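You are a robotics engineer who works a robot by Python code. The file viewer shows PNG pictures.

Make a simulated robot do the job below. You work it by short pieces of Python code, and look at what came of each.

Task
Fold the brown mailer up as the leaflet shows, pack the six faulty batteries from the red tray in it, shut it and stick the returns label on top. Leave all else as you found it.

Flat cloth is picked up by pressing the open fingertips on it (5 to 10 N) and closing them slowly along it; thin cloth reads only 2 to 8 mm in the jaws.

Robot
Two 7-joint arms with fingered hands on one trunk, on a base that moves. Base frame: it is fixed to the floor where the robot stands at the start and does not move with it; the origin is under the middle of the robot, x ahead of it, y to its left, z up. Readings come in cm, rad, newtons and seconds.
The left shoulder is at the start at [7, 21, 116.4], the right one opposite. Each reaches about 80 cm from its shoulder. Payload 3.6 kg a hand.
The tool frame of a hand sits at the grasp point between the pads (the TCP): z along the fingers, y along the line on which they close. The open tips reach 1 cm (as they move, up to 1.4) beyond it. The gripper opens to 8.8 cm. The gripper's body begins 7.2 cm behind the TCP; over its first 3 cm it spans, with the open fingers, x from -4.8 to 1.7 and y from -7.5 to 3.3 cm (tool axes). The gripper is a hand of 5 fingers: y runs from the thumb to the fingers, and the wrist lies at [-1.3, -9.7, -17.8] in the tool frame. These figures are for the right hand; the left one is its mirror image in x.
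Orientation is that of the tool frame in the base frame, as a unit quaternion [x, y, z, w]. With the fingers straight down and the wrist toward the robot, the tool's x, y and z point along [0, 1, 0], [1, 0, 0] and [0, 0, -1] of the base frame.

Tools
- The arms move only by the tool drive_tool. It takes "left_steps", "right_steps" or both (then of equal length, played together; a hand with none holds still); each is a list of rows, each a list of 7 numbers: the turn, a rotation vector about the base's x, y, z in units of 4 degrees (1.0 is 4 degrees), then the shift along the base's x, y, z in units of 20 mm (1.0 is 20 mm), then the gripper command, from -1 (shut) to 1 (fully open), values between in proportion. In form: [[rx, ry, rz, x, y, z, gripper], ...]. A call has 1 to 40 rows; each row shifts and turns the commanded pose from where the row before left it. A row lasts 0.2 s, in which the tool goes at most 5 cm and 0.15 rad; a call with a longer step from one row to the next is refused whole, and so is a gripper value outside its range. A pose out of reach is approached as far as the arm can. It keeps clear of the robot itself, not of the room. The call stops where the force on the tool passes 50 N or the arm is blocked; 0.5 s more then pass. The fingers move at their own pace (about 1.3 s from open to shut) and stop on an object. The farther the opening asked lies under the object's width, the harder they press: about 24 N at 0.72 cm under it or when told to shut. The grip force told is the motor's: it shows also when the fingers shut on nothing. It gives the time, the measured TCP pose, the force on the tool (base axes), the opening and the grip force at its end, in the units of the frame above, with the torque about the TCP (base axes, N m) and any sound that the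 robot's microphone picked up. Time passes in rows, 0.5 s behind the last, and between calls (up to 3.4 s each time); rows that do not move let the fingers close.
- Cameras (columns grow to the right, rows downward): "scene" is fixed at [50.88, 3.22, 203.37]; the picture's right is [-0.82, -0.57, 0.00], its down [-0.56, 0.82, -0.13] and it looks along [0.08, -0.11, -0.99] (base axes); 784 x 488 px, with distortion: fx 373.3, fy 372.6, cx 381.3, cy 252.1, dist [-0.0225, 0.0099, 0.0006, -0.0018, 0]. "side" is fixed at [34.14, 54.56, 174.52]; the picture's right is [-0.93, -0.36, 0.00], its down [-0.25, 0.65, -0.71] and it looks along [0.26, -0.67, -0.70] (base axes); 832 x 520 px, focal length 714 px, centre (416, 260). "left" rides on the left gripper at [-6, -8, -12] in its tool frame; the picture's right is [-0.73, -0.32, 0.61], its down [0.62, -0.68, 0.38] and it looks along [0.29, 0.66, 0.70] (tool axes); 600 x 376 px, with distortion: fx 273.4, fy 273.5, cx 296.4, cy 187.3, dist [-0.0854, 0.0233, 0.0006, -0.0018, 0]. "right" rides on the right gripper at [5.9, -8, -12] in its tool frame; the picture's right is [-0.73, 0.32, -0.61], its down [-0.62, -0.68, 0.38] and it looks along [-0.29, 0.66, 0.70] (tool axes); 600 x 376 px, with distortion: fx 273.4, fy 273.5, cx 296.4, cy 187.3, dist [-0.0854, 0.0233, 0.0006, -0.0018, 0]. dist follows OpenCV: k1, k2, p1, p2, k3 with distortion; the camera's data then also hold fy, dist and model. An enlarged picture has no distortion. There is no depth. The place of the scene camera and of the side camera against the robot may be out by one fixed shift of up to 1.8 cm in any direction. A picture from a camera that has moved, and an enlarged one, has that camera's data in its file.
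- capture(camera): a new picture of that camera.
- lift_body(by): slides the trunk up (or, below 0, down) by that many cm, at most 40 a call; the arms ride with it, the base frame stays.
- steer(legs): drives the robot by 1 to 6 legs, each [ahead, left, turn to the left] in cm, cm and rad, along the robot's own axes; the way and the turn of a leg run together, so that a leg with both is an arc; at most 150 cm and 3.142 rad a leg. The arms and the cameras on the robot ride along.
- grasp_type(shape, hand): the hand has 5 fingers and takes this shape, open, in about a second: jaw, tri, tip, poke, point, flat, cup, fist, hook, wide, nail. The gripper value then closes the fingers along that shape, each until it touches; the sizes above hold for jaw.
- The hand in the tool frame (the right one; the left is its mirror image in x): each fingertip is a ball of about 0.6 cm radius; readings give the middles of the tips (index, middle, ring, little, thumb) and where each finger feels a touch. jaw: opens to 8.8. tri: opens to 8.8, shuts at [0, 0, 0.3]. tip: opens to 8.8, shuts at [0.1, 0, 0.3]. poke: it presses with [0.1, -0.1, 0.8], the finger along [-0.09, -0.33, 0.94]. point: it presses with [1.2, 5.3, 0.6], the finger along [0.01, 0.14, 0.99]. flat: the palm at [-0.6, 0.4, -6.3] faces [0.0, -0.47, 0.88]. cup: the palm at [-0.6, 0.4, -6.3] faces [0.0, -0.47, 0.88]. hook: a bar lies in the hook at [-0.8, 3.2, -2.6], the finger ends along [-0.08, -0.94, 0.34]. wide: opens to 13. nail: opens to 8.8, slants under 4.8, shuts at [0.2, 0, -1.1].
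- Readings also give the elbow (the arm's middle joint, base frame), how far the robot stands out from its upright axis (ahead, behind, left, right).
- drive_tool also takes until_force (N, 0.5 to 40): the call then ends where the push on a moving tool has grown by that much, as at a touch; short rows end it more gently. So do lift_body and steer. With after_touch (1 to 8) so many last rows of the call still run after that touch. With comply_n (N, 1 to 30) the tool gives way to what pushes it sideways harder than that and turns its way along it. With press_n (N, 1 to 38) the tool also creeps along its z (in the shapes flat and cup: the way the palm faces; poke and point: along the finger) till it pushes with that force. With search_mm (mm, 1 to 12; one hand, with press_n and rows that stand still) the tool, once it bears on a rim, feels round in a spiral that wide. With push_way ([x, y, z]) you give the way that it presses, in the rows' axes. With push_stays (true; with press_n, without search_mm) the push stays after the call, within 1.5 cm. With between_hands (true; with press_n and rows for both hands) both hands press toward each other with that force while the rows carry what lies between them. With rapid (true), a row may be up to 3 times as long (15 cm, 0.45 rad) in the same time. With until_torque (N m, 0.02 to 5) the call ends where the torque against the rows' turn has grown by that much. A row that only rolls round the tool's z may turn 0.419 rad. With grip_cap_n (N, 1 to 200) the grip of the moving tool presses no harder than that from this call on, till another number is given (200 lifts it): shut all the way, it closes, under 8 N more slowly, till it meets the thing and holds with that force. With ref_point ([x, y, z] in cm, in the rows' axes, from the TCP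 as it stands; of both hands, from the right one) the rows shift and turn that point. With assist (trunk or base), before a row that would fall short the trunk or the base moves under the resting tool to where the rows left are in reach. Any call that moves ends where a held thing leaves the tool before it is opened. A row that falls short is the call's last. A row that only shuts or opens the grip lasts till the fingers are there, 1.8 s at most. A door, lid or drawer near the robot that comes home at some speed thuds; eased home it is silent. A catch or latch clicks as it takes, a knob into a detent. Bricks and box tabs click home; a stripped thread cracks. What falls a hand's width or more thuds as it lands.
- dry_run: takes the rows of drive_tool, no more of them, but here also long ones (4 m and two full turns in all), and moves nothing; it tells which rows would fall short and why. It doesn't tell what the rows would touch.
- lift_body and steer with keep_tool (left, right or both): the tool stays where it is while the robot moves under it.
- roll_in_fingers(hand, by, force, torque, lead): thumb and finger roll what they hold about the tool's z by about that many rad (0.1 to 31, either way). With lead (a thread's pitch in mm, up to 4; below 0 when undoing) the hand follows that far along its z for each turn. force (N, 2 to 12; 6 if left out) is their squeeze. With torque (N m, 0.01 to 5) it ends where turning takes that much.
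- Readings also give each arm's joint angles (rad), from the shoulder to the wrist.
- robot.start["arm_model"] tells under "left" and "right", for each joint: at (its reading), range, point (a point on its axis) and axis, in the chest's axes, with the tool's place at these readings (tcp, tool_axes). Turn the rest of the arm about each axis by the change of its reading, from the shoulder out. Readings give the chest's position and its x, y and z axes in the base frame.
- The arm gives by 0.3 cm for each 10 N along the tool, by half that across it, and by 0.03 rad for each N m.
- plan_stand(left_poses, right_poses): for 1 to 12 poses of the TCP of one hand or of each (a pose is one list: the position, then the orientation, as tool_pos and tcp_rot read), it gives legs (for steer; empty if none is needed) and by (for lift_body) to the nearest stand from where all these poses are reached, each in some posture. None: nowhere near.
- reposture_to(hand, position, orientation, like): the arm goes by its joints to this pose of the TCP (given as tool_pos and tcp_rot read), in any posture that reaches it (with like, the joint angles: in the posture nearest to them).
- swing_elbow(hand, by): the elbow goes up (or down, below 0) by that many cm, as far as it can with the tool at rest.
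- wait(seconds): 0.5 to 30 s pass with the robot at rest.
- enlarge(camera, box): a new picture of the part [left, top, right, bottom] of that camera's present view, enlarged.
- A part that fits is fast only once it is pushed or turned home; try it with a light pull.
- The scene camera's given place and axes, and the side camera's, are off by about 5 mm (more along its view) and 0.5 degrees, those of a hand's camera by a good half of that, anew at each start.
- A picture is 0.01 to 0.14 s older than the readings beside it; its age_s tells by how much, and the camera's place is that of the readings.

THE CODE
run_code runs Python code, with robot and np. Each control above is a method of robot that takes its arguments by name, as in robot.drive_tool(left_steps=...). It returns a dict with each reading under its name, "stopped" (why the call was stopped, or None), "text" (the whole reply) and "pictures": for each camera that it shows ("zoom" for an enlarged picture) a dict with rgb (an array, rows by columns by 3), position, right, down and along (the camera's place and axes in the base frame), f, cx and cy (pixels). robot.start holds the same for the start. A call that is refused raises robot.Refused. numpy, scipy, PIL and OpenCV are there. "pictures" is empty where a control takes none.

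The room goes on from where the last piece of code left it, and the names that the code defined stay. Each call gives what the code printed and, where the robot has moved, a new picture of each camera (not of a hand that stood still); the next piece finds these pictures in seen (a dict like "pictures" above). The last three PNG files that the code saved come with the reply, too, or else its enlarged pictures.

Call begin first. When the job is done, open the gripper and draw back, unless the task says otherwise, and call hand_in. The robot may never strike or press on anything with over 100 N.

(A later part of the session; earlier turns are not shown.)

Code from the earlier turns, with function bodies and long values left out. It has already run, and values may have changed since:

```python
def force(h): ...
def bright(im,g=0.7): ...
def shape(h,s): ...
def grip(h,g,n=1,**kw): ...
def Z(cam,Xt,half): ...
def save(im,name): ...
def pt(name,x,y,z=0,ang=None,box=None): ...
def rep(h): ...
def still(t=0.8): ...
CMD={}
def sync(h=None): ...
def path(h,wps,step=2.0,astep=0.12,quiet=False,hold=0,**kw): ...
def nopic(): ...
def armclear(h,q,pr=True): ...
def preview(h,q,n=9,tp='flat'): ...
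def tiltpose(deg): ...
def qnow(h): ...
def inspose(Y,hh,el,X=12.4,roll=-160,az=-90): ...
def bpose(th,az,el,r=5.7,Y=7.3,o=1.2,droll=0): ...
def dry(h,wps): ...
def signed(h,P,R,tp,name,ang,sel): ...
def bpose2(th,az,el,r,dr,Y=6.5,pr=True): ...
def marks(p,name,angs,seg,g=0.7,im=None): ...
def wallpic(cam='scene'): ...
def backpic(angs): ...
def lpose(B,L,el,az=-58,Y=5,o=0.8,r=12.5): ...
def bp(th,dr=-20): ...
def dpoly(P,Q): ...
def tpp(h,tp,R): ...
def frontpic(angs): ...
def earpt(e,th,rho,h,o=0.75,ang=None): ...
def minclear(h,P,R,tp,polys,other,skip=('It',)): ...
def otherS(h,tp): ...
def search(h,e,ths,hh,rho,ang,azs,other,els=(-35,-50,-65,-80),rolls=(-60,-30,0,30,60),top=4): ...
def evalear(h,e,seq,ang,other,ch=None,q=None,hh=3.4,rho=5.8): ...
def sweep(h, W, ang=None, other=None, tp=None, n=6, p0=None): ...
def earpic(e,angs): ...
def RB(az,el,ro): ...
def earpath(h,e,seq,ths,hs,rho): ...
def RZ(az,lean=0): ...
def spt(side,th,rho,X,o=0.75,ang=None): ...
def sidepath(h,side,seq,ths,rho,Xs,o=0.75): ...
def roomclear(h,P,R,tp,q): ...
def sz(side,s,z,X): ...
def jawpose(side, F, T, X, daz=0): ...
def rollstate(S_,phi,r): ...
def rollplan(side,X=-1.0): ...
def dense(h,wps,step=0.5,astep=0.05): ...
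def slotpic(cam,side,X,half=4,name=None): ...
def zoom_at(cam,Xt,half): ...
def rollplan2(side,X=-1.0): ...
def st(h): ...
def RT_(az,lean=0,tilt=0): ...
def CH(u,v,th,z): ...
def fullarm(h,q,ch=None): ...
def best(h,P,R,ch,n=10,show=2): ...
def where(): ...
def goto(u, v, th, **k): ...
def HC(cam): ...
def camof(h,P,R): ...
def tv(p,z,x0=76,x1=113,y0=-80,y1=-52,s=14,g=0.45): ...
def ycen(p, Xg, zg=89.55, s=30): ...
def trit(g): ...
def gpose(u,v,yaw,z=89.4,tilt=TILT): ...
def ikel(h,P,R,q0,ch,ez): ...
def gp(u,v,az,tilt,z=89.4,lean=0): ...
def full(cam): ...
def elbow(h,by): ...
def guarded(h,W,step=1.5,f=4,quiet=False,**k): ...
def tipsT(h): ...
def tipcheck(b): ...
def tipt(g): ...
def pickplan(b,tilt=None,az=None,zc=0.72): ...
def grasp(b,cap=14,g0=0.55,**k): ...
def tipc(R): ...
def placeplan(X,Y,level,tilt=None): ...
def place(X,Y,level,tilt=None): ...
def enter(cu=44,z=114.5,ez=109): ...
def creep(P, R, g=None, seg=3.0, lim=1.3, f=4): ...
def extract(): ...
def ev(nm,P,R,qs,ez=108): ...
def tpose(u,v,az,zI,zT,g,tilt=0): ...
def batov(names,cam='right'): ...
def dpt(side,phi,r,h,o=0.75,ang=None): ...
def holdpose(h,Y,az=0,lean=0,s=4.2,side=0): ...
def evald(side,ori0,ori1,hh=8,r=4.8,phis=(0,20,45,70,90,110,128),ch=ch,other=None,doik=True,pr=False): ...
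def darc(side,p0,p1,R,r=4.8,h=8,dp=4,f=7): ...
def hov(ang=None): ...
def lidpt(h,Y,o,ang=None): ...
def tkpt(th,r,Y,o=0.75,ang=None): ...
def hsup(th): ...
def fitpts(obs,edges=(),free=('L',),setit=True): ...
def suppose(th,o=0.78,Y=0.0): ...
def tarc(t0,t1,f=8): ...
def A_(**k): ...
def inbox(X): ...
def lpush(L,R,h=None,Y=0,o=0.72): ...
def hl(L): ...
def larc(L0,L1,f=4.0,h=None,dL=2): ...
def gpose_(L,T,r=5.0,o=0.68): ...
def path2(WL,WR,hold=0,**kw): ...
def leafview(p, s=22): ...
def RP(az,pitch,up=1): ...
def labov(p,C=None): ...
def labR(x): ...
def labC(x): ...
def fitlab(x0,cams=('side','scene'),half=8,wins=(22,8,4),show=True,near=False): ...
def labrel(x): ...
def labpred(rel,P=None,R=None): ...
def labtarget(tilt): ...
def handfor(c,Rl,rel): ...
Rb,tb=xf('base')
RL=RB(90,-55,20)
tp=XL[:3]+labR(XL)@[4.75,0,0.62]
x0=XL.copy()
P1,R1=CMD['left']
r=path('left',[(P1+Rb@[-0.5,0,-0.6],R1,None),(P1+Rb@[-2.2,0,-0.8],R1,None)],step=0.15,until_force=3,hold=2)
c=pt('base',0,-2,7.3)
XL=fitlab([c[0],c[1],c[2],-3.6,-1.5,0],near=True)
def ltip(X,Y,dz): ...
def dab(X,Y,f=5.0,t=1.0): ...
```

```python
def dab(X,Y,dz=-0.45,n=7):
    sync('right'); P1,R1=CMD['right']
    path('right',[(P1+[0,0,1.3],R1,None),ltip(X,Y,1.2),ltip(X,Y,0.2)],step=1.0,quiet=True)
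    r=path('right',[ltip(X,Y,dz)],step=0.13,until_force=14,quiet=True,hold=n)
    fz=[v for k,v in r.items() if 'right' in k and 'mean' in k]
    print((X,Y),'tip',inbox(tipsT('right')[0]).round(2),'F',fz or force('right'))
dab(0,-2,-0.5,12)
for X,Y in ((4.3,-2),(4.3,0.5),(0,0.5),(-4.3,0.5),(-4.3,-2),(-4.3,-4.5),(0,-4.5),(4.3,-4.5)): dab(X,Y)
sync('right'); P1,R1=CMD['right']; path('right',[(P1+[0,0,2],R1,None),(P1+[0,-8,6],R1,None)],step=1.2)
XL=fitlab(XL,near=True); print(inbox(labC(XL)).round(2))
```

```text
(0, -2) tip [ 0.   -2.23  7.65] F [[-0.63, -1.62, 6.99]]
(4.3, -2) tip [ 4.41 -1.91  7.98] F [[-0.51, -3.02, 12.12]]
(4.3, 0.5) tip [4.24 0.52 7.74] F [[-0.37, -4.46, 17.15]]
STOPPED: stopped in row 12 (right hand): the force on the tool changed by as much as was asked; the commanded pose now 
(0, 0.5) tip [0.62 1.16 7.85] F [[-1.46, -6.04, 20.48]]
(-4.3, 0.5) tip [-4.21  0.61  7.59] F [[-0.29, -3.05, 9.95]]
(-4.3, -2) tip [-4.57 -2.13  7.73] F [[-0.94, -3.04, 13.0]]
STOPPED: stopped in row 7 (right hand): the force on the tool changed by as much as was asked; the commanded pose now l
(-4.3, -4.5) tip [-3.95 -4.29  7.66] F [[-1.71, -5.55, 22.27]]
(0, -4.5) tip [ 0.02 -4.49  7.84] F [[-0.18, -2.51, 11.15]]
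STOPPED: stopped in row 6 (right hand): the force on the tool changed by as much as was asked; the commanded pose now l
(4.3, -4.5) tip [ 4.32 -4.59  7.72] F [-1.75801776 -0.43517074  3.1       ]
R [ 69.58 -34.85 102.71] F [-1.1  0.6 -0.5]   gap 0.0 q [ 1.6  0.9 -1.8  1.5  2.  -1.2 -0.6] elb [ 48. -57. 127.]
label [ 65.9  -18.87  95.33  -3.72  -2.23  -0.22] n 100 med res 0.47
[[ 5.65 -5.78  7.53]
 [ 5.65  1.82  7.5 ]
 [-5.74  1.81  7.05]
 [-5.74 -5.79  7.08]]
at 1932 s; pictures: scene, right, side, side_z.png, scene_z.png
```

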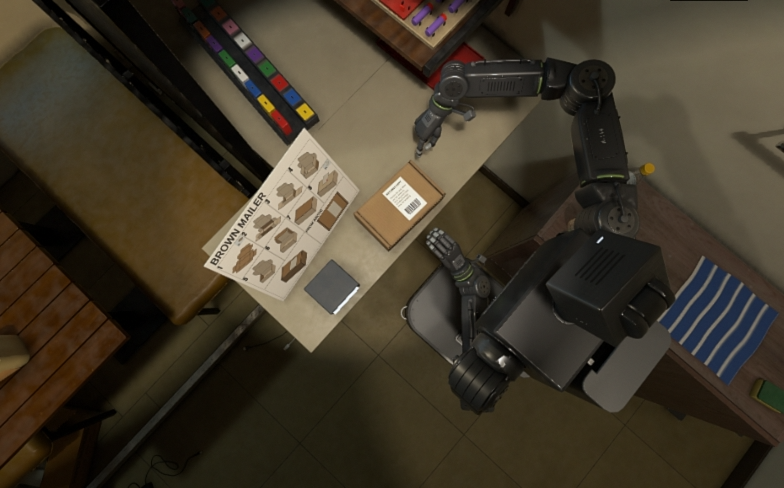

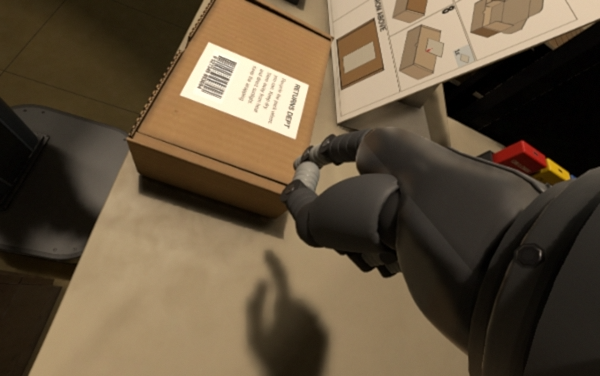

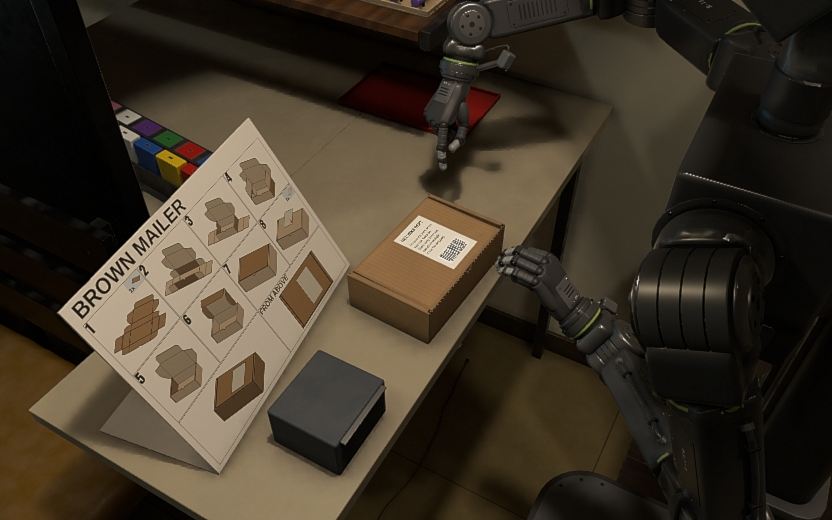

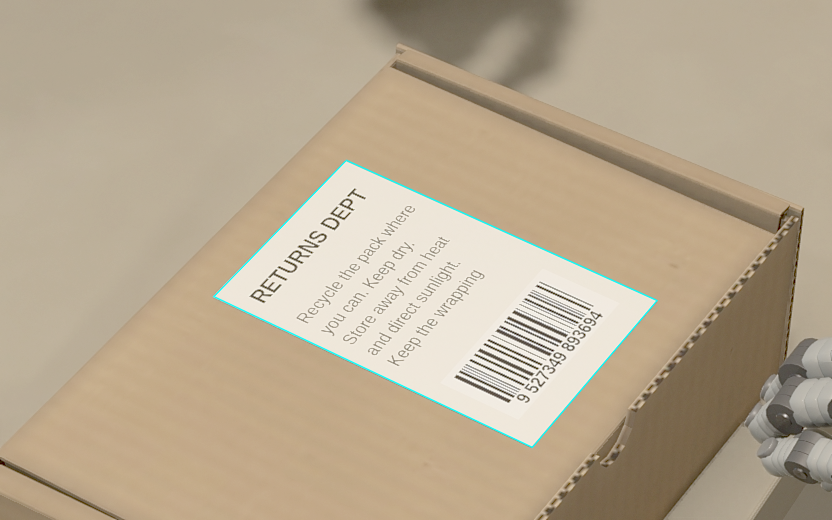

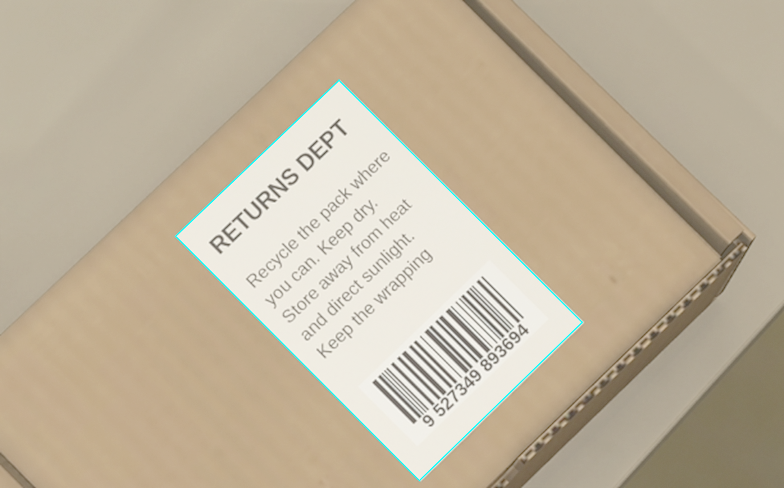

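```python
sync('right'); P1,R1=CMD['right']; path('right',[(P1+[-5,-2,5],R1,None)],step=1.5)
sync('left'); P1,R1=CMD['left']; path('left',[(np.array([49,4,99.]),R1,None)],step=1.5)
goto(2,-12,0)
shape('left','jaw'); shape('right','jaw'); grip('left',1,n=2,grip_cap_n=200); grip('right',1,n=2,grip_cap_n=200); still(5)
rep('left'); rep('right')
s0=robot.start['pictures']; 
a=robot.capture(camera='scene')['pictures']['scene']['rgb']; b=robot.capture(camera='side')['pictures']['side']['rgb']
save(np.vstack([bright(s0['scene']['rgb'],0.7),bright(a,0.7)]),'a.png'); save(np.vstack([bright(s0['side']['rgb'],0.7),bright(b,0.7)]),'b.png')
save(bright(Z('side',pt('base',0,0,4),14)['rgb'],0.55),'c.png')
```

```text
R [ 64.67 -36.76 107.89] F [ 0.1 -0.2  1.1]   gap 0.0 q [ 1.7  1.1 -1.7  1.8  2.  -1.2 -0.5] elb [ 43. -60. 129.]
L [49.09  3.98 99.1 ] F [ 0.3 -0.1 -0.5]   gap 1.47 q [-0.7  0.7 -0.6  2.2  0.8  1.1 -0.8] elb [ 12.  27. 107.]
chest [  1.5 -12.  126.5] [0.07, -12.05, -0.137]
at [  1.7 -11.9  -0.3]
L [31.83  5.75 99.02] F [0.7 0.5 0. ]  mean [ 0.08 -0.12  0.03]  gap 8.78 q [-0.7  0.7 -0.6  2.1  0.8  1.1 -0.8] elb [ -5.  28. 107.]
R [ 47.49 -34.97 107.61] F [0.2 0.  0.2]  mean [ 0.05 -0.04 -0.02]  gap 8.82 q [ 1.7  1.1 -1.7  1.8  2.  -1.2 -0.5] elb [ 26. -58. 128.]
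at 1949 s; pictures: scene, right, left, side, a.png, b.png, c.png
```

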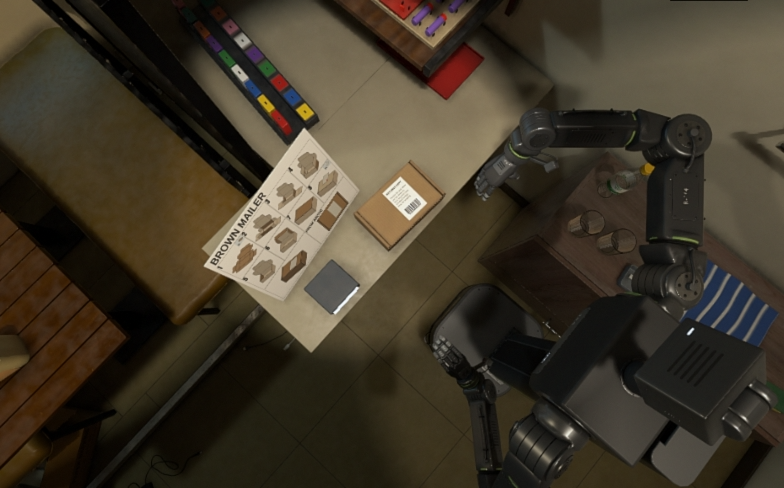

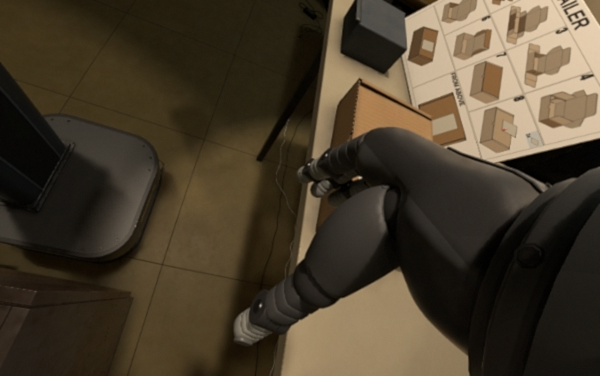

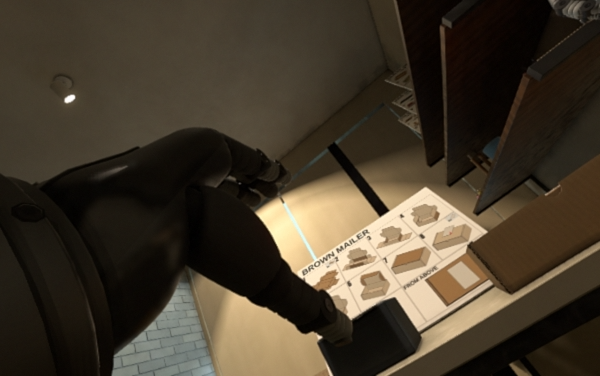

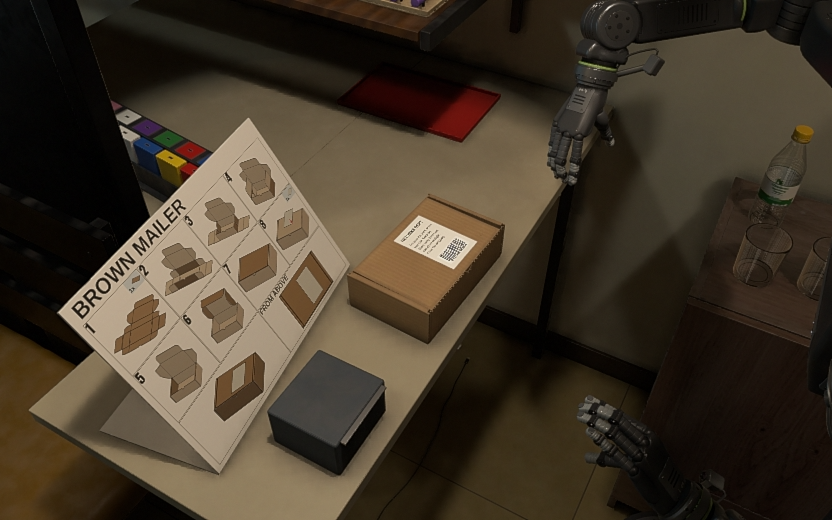

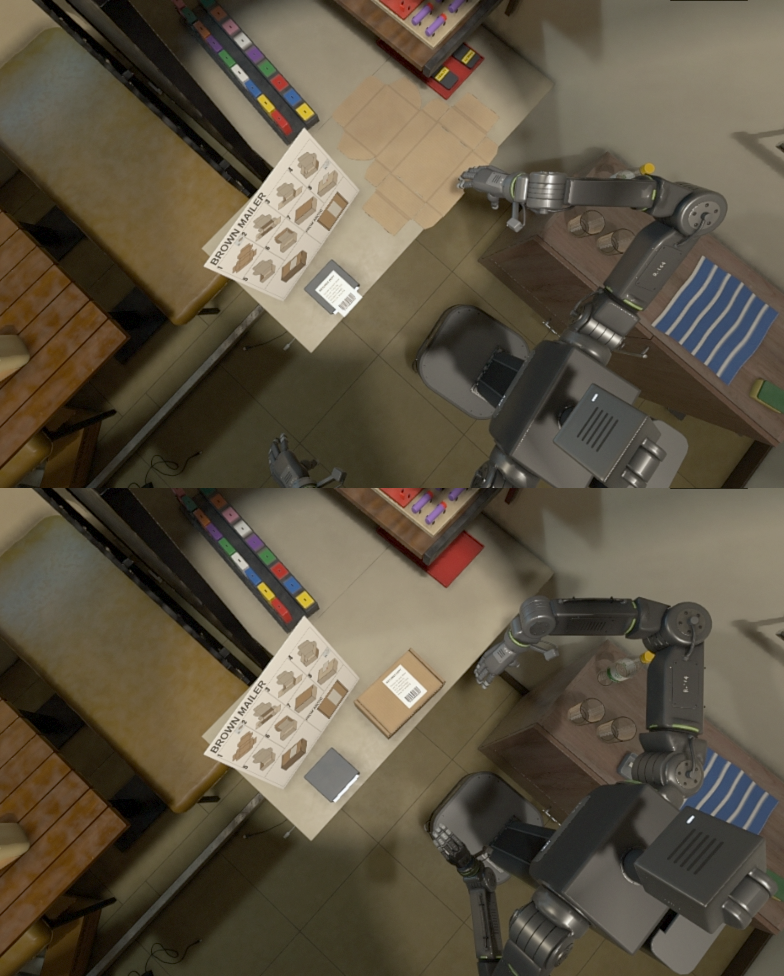

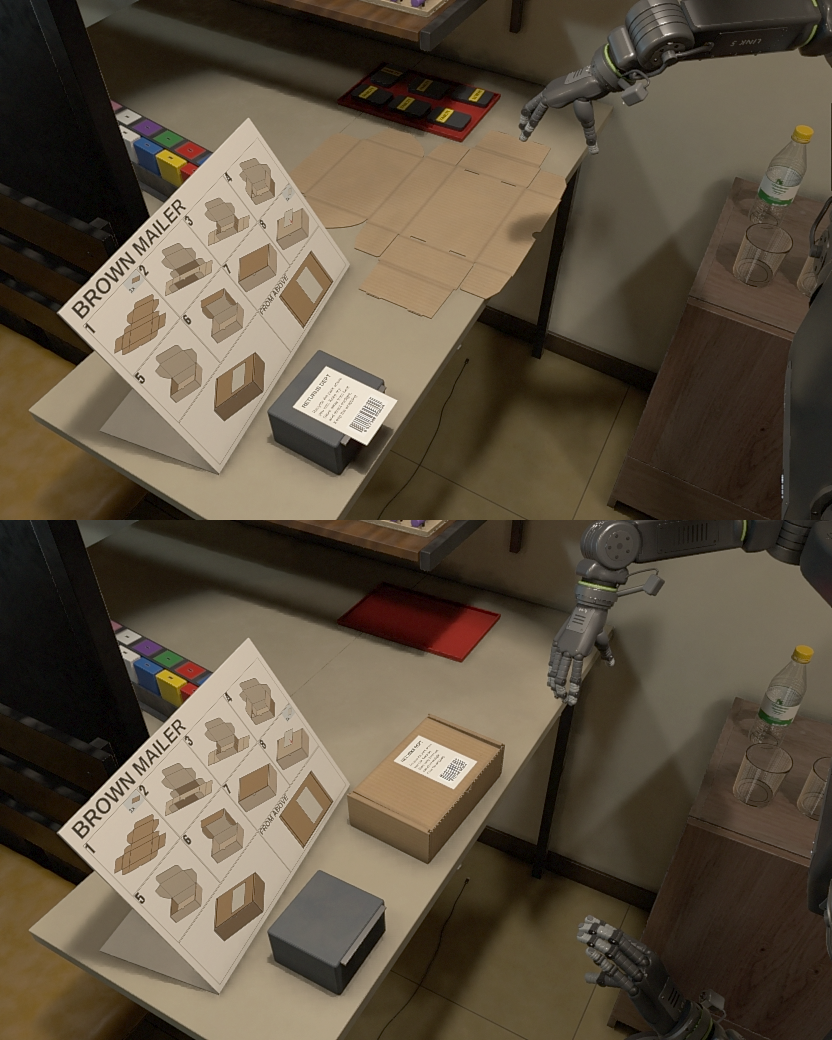

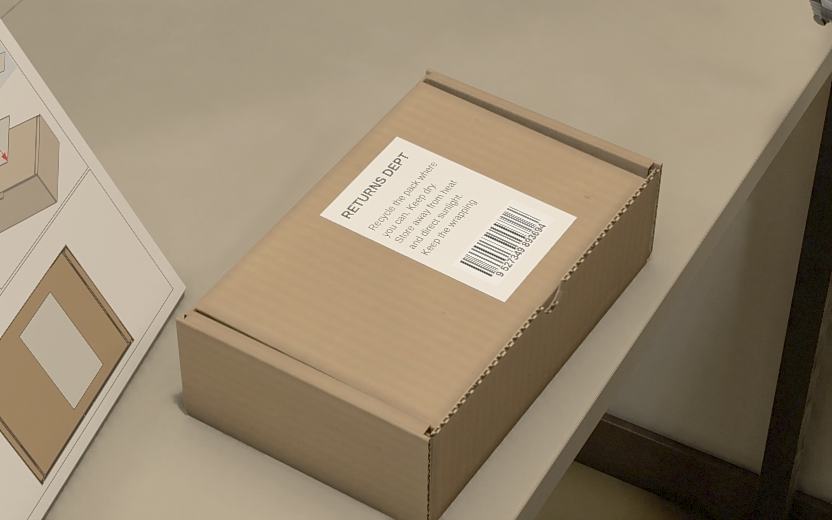

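Request:
hand_in()

```text
Handed in.
```

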